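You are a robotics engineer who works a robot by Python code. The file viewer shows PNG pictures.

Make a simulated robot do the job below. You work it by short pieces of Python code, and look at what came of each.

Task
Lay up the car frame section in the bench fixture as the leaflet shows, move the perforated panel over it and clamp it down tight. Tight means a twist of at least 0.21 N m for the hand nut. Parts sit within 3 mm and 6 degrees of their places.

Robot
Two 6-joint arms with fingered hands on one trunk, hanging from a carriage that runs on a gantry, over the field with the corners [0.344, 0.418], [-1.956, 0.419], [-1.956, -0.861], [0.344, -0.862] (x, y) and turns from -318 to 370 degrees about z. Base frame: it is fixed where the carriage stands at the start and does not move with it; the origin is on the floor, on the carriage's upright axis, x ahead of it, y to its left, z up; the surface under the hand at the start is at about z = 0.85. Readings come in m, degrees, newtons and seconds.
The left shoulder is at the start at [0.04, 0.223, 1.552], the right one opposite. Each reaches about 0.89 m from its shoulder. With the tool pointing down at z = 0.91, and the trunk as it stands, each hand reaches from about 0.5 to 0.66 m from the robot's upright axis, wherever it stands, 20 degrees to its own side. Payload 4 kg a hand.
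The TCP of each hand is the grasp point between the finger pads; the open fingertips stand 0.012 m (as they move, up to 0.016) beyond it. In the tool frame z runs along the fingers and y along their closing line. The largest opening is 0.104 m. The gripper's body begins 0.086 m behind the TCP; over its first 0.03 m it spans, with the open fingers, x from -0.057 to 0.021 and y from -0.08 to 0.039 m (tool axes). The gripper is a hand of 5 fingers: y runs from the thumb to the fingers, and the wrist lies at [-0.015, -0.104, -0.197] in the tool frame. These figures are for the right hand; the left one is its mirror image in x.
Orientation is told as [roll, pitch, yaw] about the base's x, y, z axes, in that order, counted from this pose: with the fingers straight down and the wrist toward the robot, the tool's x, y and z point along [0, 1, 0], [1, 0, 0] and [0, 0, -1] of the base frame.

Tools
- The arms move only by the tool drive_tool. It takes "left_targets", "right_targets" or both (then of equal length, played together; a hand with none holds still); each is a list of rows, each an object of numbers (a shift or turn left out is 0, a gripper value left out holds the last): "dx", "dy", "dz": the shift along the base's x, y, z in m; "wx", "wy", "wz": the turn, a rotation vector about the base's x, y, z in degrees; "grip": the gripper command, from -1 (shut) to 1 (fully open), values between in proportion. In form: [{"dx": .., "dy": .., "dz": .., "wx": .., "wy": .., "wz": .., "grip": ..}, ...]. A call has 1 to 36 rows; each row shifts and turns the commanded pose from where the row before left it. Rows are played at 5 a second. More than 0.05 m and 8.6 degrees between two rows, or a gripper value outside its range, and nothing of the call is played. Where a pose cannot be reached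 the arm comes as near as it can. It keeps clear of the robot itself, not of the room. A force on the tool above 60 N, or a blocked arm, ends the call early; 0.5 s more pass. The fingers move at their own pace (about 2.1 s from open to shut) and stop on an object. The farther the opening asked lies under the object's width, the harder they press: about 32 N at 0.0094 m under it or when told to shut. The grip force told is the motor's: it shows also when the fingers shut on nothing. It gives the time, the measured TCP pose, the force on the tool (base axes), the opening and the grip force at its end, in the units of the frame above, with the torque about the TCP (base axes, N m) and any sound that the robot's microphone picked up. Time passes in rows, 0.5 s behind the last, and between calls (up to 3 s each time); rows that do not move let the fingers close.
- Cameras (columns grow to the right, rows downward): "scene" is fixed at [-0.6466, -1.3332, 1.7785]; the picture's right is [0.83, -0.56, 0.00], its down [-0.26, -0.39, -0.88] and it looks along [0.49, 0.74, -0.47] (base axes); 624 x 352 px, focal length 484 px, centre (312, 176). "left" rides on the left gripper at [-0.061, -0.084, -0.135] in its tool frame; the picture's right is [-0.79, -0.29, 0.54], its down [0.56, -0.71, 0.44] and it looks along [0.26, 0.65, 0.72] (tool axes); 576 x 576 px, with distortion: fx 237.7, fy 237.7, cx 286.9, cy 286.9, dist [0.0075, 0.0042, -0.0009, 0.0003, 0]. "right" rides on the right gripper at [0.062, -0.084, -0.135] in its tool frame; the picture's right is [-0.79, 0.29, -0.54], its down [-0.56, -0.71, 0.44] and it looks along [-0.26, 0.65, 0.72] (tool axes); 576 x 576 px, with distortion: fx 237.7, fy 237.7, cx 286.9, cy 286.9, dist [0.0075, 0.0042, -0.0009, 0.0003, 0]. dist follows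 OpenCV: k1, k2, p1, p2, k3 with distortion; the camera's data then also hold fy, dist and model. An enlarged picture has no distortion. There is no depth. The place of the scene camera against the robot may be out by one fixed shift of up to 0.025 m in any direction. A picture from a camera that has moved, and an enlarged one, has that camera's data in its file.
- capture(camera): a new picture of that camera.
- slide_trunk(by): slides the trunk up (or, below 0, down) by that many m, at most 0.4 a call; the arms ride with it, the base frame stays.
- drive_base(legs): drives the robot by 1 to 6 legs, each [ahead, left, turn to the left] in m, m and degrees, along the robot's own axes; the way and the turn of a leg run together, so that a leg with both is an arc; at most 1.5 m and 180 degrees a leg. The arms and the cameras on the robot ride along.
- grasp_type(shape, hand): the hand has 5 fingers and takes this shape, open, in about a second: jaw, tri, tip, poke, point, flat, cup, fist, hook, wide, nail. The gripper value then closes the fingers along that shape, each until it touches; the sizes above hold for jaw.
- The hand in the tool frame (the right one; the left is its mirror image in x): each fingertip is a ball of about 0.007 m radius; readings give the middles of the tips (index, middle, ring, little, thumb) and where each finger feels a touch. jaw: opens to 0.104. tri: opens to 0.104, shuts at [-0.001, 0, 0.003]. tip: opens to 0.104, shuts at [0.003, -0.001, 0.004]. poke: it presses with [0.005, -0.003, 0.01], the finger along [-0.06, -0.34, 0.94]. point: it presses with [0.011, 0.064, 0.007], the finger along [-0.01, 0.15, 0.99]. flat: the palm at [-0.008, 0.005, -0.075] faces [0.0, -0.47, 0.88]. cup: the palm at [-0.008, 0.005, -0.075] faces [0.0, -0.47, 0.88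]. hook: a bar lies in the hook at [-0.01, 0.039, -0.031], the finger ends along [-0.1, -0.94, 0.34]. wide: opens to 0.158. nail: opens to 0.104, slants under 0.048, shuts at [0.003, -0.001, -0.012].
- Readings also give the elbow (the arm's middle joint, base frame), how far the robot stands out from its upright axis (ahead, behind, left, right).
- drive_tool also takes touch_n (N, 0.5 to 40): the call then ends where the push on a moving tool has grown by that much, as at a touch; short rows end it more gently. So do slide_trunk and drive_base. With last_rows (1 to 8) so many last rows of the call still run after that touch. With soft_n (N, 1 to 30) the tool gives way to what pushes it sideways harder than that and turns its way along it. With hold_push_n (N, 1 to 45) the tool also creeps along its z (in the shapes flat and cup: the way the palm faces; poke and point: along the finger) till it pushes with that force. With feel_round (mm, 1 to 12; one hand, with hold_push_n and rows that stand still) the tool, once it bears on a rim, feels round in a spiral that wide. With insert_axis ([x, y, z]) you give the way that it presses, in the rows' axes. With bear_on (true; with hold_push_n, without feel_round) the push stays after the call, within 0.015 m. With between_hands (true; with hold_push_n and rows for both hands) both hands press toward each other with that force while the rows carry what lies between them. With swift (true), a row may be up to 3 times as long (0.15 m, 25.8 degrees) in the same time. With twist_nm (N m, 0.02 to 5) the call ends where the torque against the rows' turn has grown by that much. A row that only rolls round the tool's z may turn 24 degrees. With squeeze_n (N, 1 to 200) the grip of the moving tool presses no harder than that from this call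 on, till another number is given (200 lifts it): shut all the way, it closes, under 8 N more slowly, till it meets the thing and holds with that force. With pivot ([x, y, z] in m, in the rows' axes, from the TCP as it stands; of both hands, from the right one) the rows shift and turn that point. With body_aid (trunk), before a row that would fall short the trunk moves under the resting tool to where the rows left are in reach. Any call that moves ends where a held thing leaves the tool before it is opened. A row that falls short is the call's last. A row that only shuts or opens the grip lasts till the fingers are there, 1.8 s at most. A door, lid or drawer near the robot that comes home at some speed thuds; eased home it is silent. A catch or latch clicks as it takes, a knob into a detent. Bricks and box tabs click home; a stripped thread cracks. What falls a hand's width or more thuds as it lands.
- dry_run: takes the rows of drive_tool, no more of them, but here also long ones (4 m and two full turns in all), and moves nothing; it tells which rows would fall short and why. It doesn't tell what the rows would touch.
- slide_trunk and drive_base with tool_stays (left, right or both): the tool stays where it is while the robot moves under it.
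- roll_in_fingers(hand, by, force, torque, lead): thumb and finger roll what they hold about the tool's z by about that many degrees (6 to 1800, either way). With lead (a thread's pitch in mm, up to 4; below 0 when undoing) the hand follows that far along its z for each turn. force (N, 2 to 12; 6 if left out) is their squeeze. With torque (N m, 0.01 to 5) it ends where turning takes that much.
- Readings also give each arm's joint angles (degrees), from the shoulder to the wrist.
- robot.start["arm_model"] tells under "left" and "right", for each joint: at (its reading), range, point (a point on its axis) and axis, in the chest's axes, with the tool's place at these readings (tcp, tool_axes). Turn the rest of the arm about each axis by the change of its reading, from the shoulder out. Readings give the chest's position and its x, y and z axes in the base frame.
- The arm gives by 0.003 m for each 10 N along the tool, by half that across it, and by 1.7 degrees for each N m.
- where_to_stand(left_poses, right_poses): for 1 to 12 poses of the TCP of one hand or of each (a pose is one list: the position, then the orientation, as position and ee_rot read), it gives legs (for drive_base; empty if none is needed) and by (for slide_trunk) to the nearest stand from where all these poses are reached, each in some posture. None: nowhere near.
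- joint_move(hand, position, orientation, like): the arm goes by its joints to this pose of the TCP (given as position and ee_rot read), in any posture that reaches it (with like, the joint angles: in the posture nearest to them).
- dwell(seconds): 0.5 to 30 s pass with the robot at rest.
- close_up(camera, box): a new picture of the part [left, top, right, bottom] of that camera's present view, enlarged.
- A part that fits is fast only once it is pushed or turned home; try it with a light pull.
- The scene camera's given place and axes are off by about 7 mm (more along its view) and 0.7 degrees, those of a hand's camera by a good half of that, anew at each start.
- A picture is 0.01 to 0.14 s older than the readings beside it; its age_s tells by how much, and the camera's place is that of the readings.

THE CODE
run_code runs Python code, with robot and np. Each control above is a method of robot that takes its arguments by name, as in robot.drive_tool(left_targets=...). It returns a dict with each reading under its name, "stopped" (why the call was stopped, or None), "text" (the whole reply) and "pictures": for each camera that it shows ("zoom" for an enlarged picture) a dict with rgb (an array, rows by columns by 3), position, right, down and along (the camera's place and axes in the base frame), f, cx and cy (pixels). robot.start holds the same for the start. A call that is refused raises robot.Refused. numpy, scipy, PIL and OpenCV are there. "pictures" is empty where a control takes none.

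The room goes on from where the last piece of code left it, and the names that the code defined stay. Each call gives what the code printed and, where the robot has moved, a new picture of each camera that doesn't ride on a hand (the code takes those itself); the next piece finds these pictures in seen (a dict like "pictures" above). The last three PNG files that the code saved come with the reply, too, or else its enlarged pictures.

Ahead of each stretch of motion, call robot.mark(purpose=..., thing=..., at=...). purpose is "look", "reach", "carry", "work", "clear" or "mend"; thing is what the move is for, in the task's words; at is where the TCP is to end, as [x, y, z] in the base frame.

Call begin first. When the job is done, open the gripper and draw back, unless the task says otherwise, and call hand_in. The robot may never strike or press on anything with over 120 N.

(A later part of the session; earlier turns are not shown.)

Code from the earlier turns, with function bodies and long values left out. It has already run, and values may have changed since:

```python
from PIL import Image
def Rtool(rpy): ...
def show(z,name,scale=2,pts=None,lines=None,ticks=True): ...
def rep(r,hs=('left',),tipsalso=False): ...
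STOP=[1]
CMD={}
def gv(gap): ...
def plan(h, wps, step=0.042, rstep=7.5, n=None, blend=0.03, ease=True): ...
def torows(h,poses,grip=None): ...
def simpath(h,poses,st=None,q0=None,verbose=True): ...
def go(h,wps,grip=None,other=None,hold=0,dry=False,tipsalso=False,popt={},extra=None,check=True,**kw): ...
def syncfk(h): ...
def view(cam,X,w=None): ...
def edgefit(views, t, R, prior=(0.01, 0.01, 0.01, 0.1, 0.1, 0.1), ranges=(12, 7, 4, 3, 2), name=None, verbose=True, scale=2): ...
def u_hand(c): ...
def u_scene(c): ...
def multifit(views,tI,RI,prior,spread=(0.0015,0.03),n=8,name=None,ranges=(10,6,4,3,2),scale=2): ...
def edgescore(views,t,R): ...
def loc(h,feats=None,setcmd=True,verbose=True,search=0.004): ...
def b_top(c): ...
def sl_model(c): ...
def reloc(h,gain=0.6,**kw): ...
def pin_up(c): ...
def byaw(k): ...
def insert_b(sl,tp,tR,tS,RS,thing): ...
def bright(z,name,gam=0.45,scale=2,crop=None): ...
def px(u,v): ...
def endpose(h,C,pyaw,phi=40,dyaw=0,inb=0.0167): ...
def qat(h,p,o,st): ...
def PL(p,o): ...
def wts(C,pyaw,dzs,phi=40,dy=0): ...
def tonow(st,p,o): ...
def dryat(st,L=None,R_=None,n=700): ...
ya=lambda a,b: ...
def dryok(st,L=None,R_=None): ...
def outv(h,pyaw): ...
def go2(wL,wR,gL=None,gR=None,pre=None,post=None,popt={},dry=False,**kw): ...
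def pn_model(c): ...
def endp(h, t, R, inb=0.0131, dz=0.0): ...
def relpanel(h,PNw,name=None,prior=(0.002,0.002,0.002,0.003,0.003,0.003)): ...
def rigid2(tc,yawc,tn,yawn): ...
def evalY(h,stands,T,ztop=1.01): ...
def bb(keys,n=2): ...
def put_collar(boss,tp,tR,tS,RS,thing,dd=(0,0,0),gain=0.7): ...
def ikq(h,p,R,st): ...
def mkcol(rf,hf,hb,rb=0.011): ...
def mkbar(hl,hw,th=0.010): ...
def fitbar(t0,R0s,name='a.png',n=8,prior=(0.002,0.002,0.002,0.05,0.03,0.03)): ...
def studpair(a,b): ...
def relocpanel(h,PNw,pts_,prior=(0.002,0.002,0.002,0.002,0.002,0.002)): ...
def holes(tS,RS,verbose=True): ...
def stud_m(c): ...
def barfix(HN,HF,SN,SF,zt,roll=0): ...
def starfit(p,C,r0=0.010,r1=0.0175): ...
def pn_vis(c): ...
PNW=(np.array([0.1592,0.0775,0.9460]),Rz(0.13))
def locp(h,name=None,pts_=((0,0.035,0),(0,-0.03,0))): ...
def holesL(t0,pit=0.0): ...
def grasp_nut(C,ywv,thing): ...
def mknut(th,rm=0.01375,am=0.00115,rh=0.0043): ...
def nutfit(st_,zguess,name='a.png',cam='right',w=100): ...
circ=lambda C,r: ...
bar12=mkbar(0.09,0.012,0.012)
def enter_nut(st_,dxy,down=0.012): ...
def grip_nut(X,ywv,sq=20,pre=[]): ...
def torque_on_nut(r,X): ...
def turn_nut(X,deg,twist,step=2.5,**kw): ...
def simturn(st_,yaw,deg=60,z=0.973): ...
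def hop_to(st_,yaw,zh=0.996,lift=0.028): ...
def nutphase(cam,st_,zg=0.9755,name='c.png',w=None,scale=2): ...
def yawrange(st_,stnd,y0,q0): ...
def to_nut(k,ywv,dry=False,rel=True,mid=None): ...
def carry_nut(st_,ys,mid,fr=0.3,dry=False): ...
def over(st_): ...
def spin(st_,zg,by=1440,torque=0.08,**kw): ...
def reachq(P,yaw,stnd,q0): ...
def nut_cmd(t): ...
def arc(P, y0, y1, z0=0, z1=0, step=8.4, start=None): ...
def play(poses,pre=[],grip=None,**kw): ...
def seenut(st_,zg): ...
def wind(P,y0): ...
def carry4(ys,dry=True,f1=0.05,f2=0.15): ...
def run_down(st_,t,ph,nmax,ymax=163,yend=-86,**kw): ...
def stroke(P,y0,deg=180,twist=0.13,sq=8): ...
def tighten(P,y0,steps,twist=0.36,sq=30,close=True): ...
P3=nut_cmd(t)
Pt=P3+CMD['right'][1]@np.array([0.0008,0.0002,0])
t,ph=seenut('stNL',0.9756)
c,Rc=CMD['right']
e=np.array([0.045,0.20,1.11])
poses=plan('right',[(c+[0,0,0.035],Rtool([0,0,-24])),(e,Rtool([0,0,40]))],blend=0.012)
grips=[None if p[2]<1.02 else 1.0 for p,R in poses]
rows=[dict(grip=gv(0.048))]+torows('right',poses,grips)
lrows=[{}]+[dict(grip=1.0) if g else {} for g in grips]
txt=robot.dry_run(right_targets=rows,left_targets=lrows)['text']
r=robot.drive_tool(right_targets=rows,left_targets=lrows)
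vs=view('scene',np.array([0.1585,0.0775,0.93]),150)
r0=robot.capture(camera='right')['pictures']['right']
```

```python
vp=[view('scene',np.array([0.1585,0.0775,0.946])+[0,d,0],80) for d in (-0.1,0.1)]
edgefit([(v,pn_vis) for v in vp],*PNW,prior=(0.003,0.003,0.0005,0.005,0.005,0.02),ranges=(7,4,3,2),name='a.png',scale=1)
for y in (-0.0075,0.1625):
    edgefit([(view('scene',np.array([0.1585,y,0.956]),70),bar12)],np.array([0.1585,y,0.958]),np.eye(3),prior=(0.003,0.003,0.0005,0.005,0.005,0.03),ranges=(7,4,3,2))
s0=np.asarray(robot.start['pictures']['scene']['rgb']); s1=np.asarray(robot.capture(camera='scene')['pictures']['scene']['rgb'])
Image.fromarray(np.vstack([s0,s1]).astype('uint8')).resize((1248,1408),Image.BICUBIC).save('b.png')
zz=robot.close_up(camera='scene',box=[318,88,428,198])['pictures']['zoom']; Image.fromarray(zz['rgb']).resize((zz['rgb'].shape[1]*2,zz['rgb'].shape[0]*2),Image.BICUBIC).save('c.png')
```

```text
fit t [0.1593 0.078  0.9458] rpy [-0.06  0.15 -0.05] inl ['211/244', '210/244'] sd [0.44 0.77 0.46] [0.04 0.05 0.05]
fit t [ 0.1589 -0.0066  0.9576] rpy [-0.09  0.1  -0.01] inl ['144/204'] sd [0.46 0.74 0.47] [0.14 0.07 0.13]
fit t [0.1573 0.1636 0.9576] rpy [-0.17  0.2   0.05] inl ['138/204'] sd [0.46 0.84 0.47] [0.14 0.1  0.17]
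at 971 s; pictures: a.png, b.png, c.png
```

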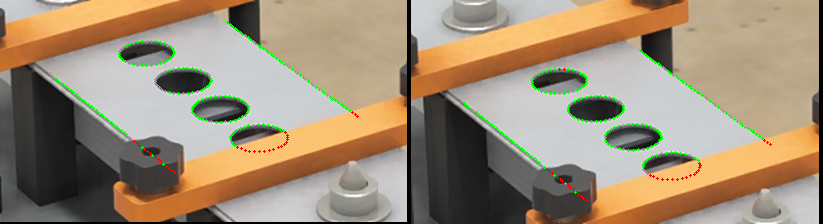

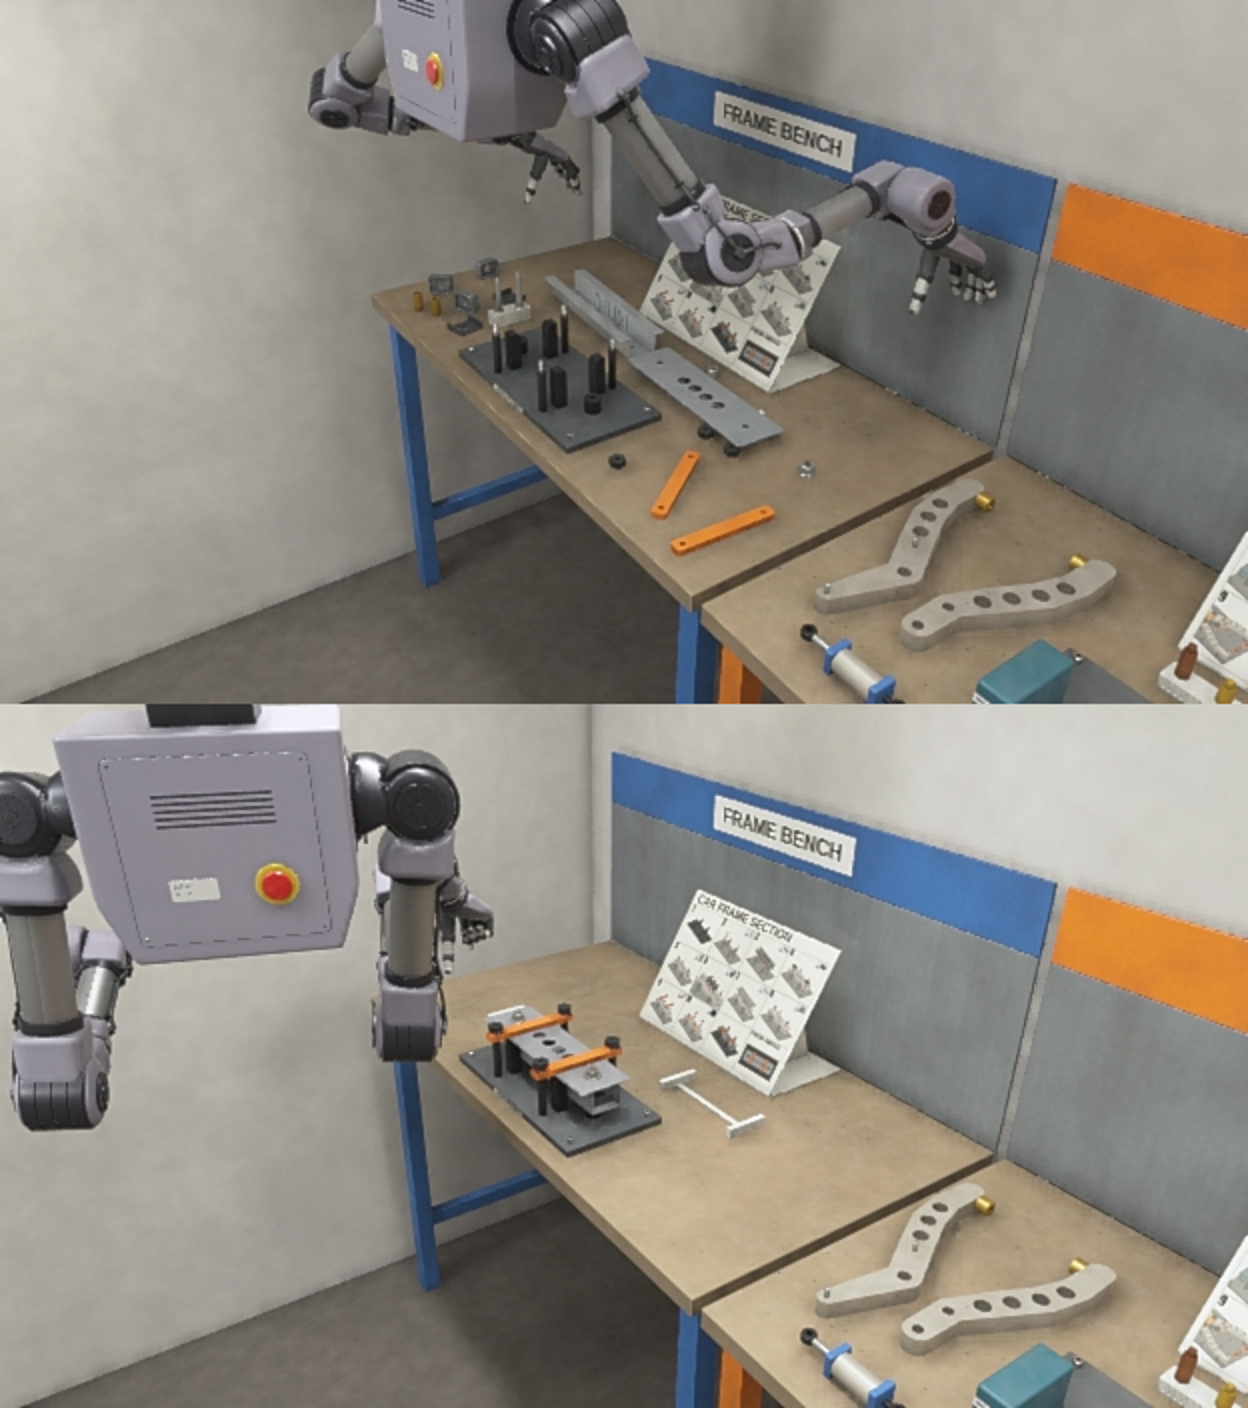

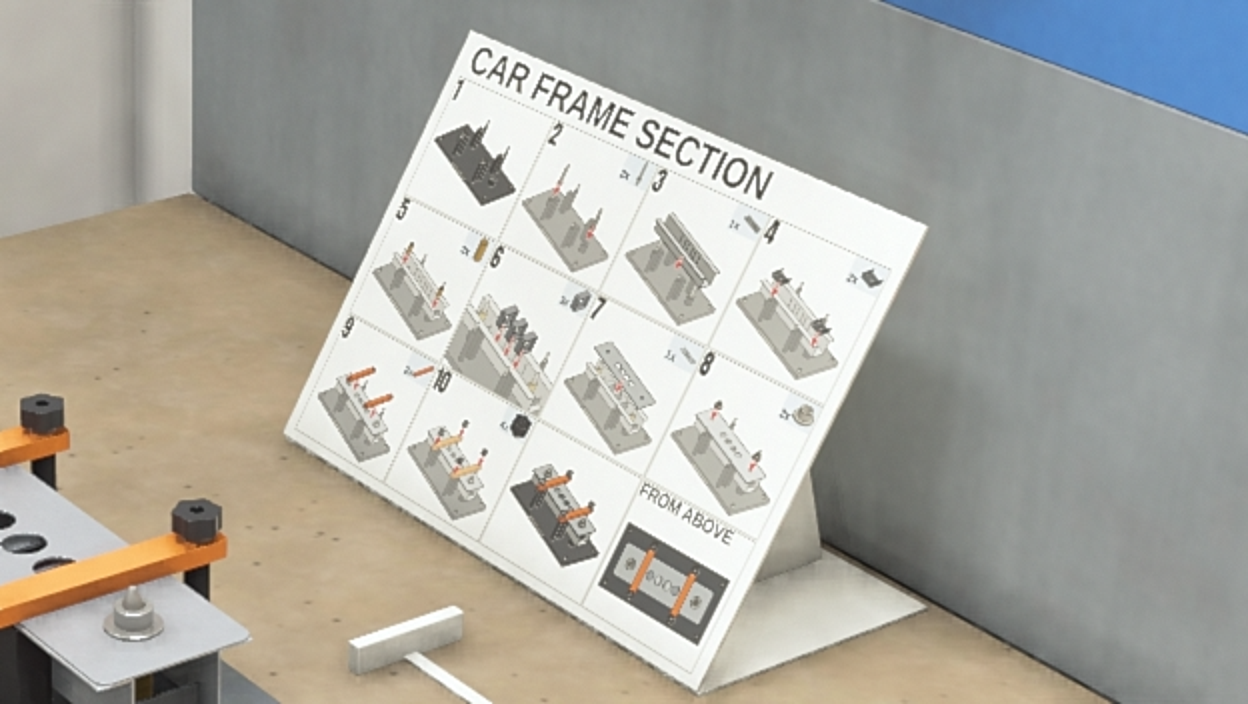

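Request:
hand_in()

```text
Handed in.
```

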